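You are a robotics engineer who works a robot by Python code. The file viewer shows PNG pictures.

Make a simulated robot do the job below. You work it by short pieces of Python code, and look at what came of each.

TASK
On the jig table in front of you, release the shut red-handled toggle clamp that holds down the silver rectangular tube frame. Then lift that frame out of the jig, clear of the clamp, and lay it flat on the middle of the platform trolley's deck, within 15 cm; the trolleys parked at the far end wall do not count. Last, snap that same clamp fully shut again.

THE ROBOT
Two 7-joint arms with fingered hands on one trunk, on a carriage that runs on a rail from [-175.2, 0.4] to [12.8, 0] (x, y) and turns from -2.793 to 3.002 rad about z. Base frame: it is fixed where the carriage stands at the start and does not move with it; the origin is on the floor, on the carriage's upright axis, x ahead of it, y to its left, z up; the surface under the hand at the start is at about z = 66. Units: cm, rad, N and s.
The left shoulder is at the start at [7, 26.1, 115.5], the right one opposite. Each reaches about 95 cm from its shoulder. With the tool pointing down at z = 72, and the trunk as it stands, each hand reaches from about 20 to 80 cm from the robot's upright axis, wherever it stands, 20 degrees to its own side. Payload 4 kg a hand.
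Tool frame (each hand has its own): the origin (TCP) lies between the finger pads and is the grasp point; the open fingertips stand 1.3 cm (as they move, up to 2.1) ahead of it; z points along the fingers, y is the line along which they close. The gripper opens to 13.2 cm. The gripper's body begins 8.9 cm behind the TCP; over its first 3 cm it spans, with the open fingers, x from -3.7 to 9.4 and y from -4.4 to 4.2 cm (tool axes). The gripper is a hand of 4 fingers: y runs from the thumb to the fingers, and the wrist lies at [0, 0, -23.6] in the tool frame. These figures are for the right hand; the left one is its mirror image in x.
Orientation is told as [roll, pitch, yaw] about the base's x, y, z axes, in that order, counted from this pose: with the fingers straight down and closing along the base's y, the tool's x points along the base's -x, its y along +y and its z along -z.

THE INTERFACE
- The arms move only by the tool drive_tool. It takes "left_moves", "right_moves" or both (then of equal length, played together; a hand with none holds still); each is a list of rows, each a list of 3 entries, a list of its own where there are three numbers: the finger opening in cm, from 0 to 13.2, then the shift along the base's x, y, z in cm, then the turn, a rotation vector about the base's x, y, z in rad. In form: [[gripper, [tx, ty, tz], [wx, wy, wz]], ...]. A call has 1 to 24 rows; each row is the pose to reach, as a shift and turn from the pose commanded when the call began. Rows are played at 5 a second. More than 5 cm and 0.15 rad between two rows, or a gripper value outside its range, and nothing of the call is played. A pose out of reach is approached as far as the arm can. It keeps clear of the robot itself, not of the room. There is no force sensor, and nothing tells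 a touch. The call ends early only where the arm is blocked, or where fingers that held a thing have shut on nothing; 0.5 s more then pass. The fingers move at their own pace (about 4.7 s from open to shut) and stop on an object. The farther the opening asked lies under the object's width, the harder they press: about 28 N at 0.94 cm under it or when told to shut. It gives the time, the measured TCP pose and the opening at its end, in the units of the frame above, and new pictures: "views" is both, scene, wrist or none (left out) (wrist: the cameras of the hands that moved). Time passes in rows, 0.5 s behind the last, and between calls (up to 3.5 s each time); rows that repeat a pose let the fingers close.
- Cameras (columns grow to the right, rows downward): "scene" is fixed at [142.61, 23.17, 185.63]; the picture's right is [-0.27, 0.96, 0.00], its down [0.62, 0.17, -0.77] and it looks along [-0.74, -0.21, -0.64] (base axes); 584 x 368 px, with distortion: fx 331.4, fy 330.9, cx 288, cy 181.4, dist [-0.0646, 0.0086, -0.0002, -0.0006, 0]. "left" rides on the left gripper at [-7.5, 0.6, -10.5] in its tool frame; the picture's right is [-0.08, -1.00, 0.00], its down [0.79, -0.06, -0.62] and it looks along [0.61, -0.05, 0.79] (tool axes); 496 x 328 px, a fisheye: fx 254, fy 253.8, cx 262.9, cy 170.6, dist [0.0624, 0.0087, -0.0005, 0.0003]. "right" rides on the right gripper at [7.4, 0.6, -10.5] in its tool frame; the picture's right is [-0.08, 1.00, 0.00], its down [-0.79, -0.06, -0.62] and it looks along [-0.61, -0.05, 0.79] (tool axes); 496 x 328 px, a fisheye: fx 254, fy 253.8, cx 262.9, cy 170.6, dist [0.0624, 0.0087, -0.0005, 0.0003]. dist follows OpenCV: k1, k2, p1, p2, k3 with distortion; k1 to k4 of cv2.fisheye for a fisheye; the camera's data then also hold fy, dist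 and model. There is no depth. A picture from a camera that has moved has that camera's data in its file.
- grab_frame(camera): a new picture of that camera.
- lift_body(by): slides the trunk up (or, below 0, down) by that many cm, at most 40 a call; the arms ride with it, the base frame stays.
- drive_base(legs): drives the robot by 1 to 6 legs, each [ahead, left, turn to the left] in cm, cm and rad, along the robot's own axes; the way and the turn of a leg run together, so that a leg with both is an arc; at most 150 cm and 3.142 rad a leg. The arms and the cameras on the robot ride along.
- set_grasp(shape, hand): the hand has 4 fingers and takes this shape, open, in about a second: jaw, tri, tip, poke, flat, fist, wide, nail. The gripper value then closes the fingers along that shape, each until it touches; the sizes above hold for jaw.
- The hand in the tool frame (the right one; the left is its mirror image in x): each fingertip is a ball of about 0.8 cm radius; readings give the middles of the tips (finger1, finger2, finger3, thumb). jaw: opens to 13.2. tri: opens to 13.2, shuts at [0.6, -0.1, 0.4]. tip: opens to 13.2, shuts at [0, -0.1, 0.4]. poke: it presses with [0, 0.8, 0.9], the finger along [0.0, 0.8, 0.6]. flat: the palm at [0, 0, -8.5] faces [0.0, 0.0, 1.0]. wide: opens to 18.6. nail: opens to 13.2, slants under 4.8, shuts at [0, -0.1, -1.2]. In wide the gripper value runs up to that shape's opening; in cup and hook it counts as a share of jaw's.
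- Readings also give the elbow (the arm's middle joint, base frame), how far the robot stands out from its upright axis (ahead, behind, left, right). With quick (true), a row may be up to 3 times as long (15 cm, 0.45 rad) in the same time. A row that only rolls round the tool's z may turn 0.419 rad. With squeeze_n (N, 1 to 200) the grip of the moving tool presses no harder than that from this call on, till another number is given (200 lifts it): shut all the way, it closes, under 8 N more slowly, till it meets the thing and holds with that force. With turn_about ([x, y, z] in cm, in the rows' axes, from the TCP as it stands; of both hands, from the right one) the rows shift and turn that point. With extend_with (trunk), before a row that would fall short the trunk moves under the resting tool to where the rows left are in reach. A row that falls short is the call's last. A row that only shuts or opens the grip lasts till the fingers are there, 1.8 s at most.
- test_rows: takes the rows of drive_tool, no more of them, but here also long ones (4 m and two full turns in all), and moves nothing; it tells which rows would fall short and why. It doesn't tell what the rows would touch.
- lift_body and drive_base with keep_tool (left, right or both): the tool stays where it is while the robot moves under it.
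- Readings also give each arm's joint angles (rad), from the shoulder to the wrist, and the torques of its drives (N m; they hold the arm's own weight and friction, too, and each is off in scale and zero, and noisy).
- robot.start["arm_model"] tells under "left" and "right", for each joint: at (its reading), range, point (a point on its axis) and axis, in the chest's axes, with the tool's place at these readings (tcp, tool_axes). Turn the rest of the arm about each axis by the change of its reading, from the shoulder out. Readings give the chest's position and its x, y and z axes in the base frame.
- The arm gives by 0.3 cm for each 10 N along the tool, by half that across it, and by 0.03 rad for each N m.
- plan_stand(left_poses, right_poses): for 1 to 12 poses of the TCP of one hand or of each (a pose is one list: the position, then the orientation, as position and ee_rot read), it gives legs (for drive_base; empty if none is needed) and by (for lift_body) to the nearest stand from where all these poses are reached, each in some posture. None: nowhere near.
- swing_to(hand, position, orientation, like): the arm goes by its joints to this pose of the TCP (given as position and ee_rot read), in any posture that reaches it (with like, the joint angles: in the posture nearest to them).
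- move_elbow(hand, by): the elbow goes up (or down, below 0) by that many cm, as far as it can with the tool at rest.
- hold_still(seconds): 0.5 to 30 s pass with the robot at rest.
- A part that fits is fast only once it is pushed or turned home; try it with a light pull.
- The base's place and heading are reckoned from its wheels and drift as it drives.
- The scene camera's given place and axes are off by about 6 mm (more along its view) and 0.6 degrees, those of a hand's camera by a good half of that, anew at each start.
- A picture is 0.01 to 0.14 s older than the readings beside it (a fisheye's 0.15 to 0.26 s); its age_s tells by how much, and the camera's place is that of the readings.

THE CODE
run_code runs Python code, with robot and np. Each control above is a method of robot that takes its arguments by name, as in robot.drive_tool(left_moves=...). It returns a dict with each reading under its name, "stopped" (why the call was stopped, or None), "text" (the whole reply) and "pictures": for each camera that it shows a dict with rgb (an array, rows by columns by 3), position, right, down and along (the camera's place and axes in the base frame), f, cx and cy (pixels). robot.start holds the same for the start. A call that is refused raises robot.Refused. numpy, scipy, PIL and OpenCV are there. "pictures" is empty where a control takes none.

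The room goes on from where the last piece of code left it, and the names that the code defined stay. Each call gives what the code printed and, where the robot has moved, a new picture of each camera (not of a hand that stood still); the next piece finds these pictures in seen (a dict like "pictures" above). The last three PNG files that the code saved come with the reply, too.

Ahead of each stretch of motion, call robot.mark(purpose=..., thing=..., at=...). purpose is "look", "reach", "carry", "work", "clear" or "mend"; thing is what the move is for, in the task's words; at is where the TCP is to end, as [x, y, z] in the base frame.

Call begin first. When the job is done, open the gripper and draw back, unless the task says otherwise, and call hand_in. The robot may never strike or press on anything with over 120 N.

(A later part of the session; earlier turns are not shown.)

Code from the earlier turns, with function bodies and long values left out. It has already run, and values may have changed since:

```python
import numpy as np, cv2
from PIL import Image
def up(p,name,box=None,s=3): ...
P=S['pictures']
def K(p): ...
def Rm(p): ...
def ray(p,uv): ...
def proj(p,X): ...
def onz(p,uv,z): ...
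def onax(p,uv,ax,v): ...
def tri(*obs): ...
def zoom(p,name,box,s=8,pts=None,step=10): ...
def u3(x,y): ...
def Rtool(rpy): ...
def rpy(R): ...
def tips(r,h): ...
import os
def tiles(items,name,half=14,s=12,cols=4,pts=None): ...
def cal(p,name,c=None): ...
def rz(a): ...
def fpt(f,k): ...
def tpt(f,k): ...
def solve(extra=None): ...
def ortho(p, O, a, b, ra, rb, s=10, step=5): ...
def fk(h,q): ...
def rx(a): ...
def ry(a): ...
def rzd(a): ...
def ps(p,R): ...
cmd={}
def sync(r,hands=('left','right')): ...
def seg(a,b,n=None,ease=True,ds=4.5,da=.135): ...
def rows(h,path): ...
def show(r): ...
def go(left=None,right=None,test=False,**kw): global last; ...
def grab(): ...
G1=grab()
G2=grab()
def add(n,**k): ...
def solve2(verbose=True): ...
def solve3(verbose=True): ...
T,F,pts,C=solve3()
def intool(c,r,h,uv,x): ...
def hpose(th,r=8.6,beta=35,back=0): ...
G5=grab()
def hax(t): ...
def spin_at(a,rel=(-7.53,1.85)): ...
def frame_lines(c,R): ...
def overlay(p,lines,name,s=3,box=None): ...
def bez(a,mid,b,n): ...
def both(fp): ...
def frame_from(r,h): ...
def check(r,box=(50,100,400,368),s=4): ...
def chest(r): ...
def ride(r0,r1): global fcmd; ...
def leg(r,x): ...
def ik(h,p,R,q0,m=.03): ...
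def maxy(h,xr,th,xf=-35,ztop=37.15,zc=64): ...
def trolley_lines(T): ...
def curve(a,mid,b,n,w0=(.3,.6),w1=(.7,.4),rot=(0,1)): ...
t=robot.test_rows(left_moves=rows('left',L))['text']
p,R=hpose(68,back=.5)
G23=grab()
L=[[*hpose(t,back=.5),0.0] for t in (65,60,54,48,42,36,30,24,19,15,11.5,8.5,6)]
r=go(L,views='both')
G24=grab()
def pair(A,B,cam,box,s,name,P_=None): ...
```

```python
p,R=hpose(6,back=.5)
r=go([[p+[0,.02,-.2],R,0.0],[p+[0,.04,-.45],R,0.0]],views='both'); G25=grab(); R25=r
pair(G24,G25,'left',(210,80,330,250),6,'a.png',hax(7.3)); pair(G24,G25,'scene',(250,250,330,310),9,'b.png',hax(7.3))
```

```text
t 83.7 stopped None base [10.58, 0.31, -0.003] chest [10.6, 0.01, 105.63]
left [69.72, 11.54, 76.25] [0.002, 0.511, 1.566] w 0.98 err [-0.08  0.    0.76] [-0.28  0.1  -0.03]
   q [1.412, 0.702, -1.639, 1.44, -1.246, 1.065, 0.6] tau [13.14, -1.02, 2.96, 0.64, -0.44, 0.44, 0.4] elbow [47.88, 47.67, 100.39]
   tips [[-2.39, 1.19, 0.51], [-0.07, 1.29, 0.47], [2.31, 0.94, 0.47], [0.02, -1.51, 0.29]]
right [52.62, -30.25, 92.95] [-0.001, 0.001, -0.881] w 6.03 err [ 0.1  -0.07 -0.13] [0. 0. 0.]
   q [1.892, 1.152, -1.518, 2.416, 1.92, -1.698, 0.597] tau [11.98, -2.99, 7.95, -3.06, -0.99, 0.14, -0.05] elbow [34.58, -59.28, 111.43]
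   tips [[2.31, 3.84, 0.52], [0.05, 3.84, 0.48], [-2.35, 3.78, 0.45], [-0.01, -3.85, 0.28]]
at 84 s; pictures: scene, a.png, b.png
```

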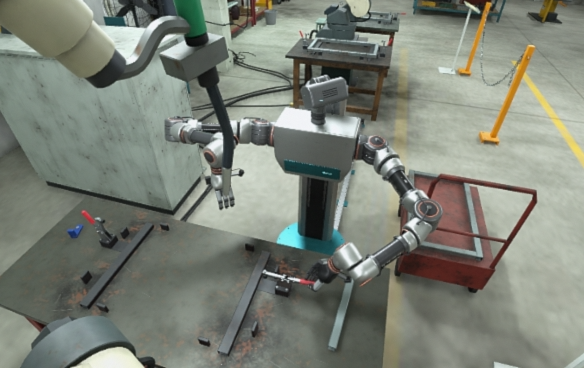

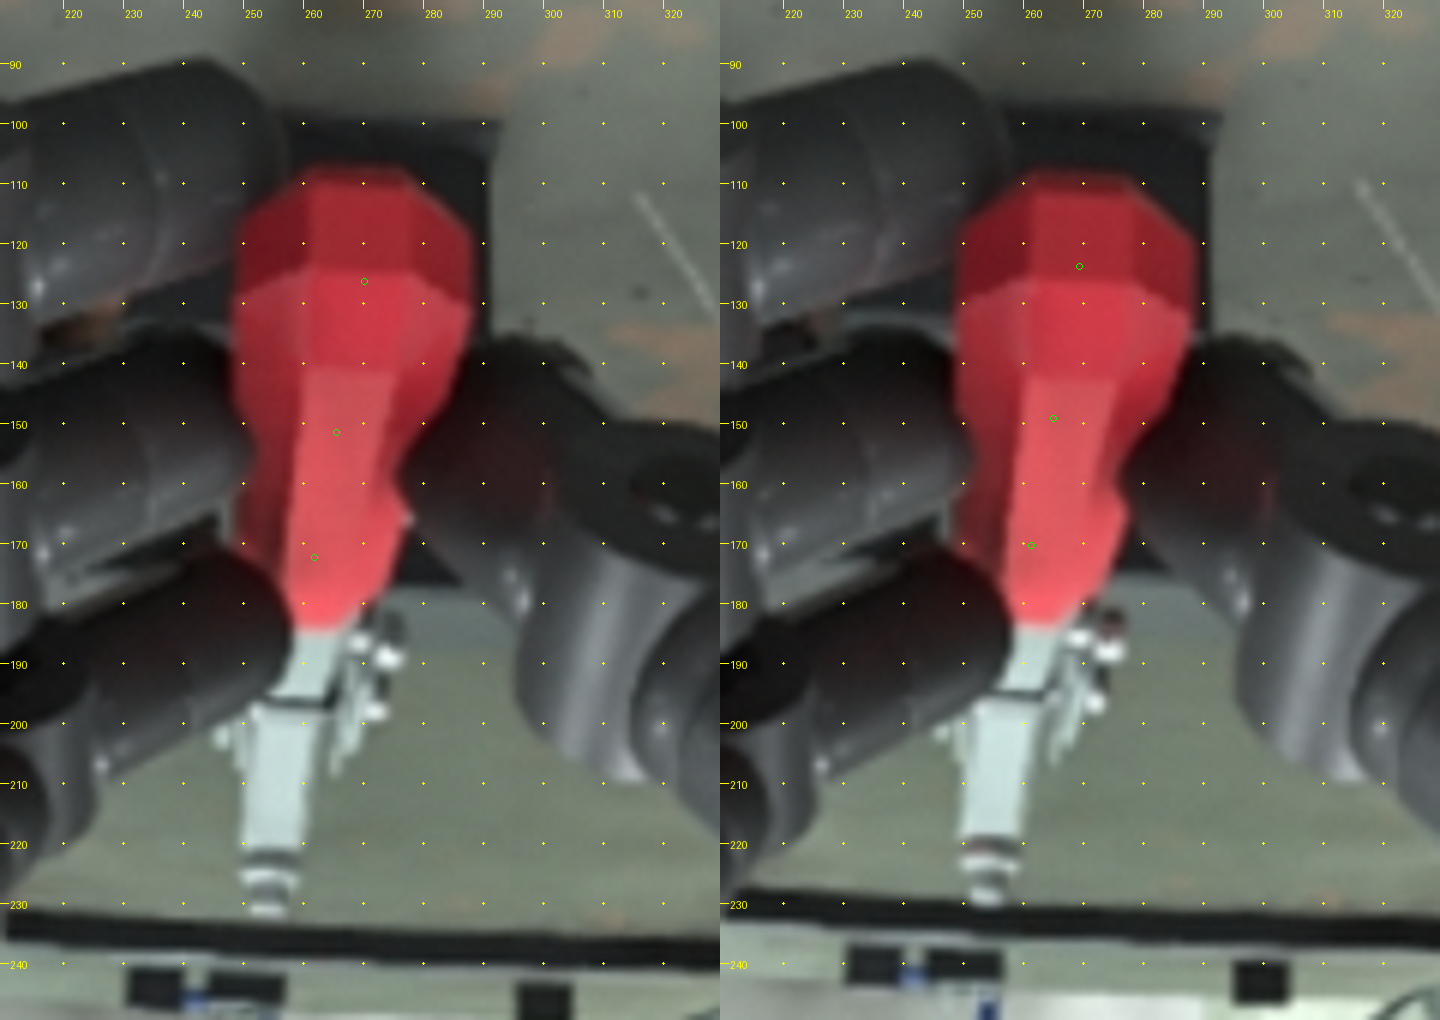

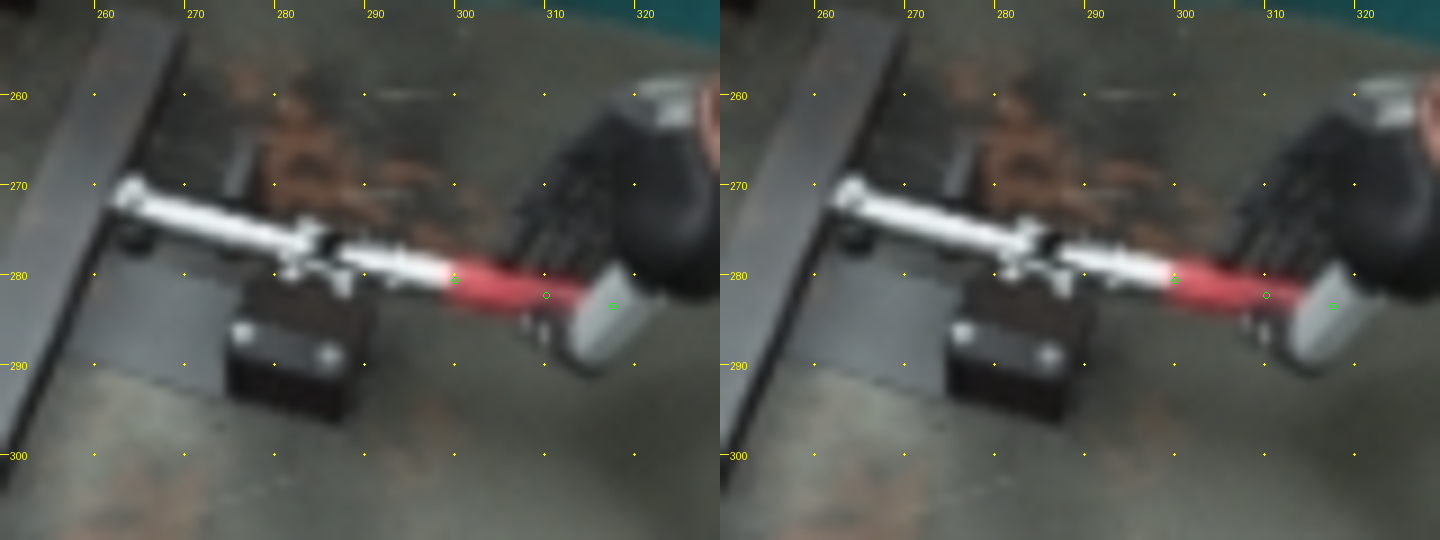

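```python
p,R=hpose(6,back=.5)
end=[p-R[:,2]*15+[-2,0,0],R,11.0]
robot.mark(purpose="clear",thing="red-handled toggle clamp",at=[float(v) for v in end[0]])
c0=[cmd['left'][0],R,5.5]
L=[c0]+seg(c0,end,n=7)
r=go(L,views='both'); G26=grab(); R26=r
pair(P,G26,'scene',(250,250,330,310),9,'b.png',hax(7.3))
zoom(cal(G26['left'],'left'),'a.png',(200,20,330,190),6,hax(7.3)+[pts[k] for k in('bolt_n','bolt_f','bolt_n2','bolt_f2','spin','htip')])
def redc(im,box):
    a=im[box[1]:box[3],box[0]:box[2]].astype(float); w=np.clip(a[...,0]-a[...,1]-40,0,None); ys,xs=np.mgrid[box[1]:box[3],box[0]:box[2]]
    return (w*xs).sum()/w.sum(),(w*ys).sum()/w.sum()
for n,G in(('start',P),('G1',G1),('G2',G2),('now',G26),('now2',grab())): print(n,redc(G['scene']['rgb'],(309,277,322,291)),redc(G['scene']['rgb'],(76,205,99,228)))
Image.fromarray(np.vstack([cv2.resize(G['scene']['rgb'],None,fx=2,fy=2,interpolation=cv2.INTER_CUBIC) for G in(P,G26)])).save('c.png')
```

```text
t 87.0 stopped None base [10.58, 0.31, -0.003] chest [10.77, -0.05, 105.47]
left [67.38, 18.78, 89.24] [0.005, 0.503, 1.564] w 10.35 err [-0.46  0.01  0.18] [ 0.18  0.25 -0.23]
   q [1.588, 0.892, -1.545, 1.567, -1.154, 1.304, 0.625] tau [18.39, -2.33, 8.3, -0.86, 1.17, -0.39, 0.4] elbow [43.89, 53.04, 106.34]
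   tips [[-2.26, 6.22, 0.55], [-0.06, 6.2, 0.46], [2.31, 6.19, 0.55], [-0.06, -6.4, 0.4]]
right [52.63, -30.21, 92.97] [-0.001, 0.001, -0.881] w 6.03 err [ 0.11 -0.03 -0.11] [0. 0. 0.]
   q [1.894, 1.152, -1.518, 2.416, 1.922, -1.7, 0.597] tau [12.79, -3.68, 7.83, -3.13, -0.9, -0.01, -0.03] elbow [34.58, -59.28, 111.43]
   tips [[2.31, 3.84, 0.52], [0.05, 3.84, 0.48], [-2.35, 3.78, 0.45], [-0.01, -3.85, 0.28]]
start (np.float64(312.86924731182796), np.float64(283.0864516129032)) (np.float64(87.61034778875053), np.float64(216.5313439244311))
G1 (np.float64(312.74658085277554), np.float64(283.12590506838296)) (np.float64(87.59725448785639), np.float64(216.5313621964097))
G2 (np.float64(312.6672510518934), np.float64(283.0101683029453)) (np.float64(87.57176981541802), np.float64(216.5203040173724))
now (np.float64(312.7248979591837), np.float64(283.10163265306124)) (np.float64(87.58785610313994), np.float64(216.5200665419006))
now2 (np.float64(312.74238114587564), np.float64(283.092645266152)) (np.float64(87.58647083160943), np.float64(216.52730657840297))
at 87 s; pictures: scene, left, b.png, a.png, c.png
```

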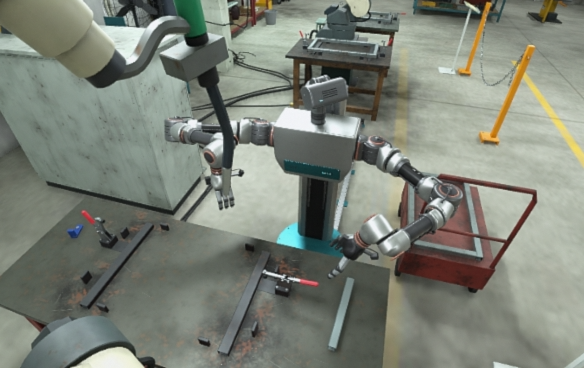

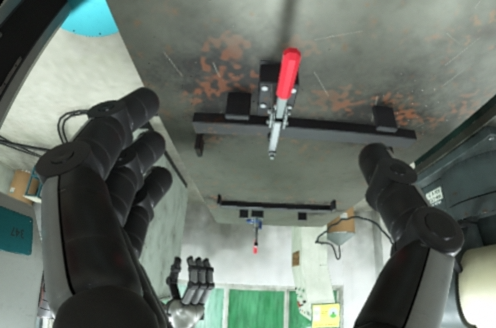

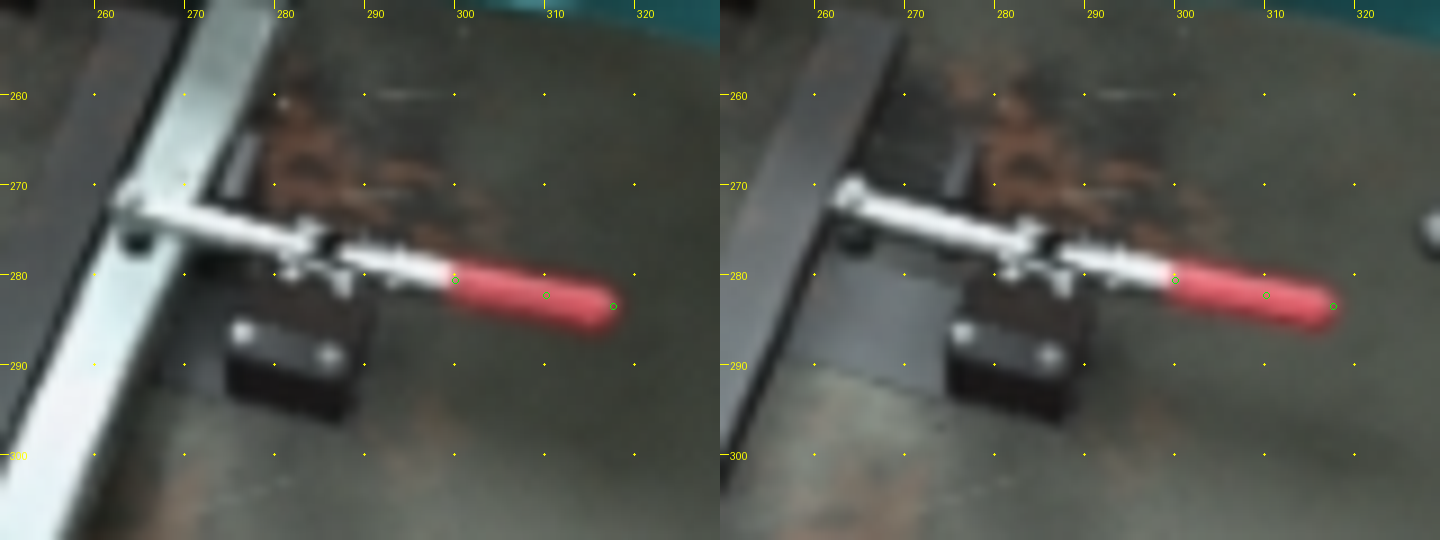

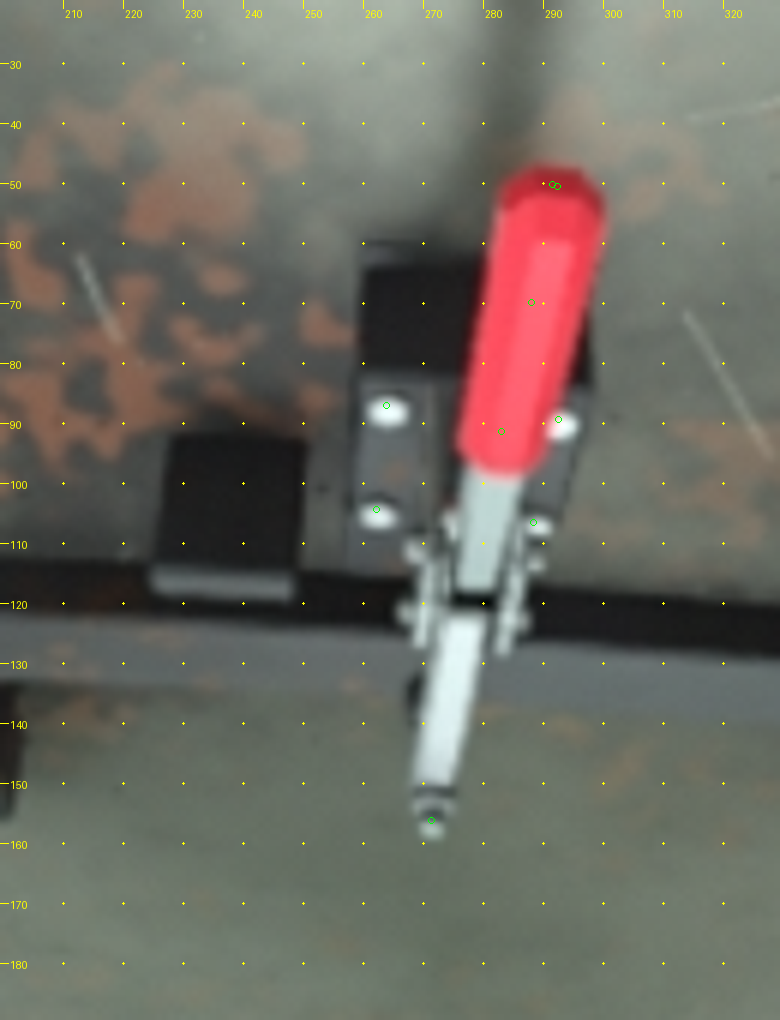

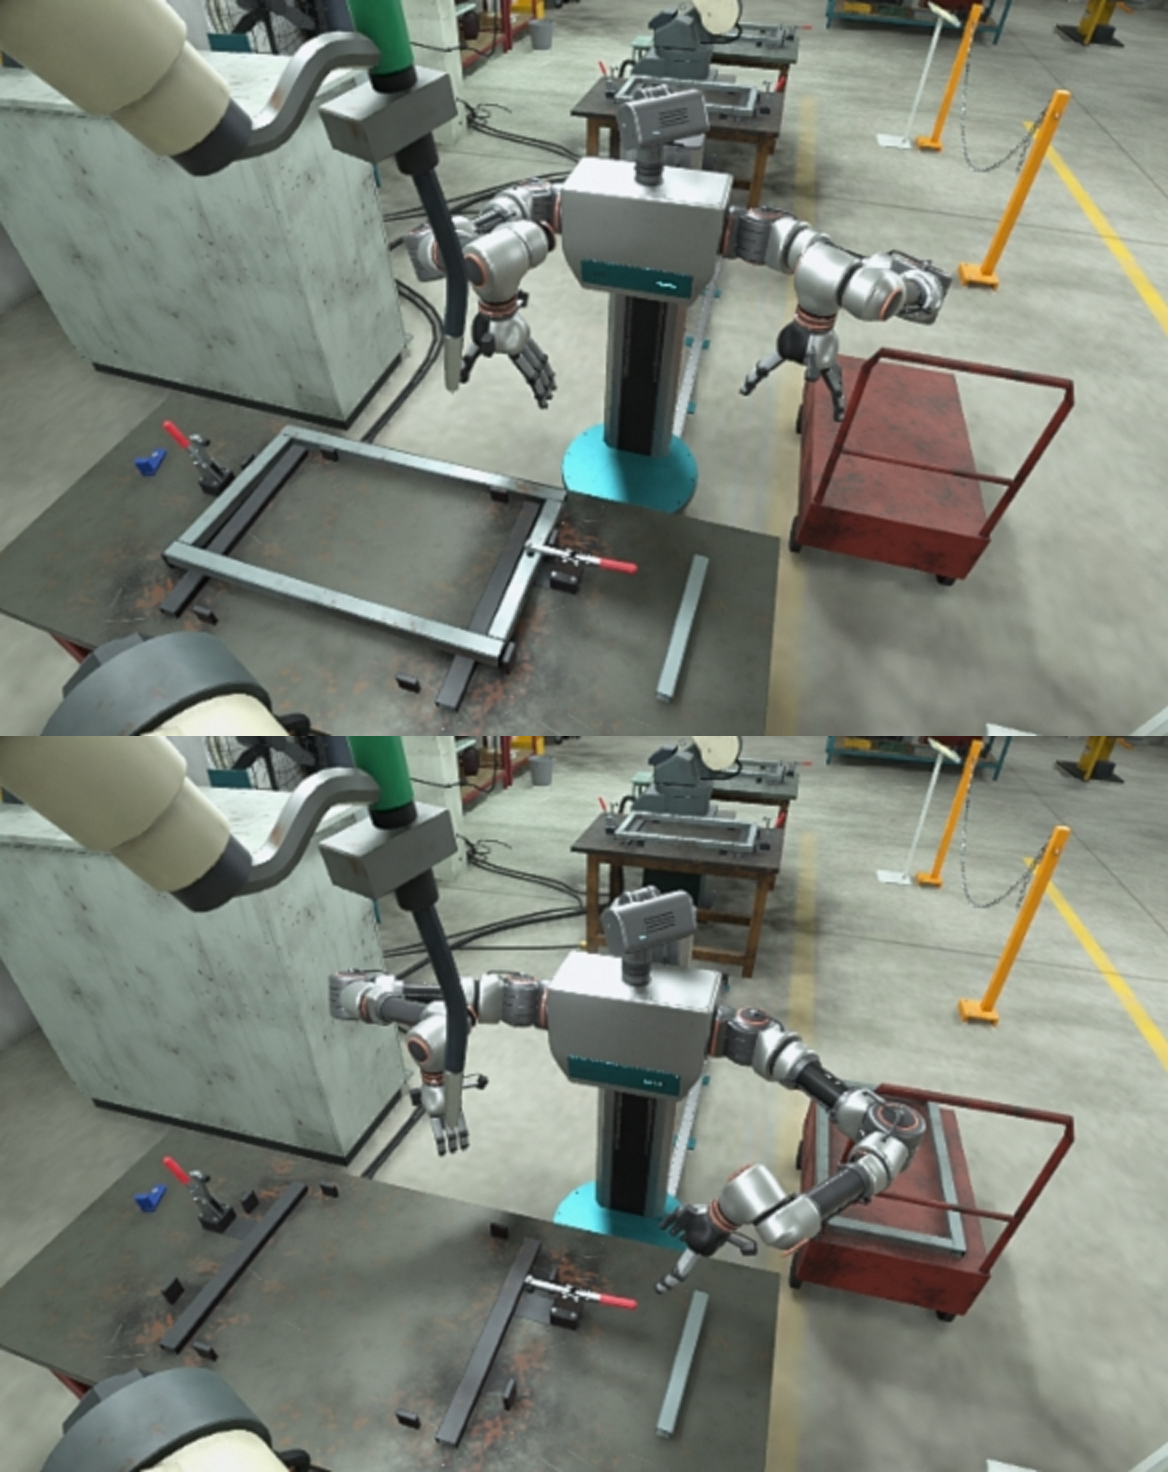

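Request:
hand_in()

```text
Handed in.
```

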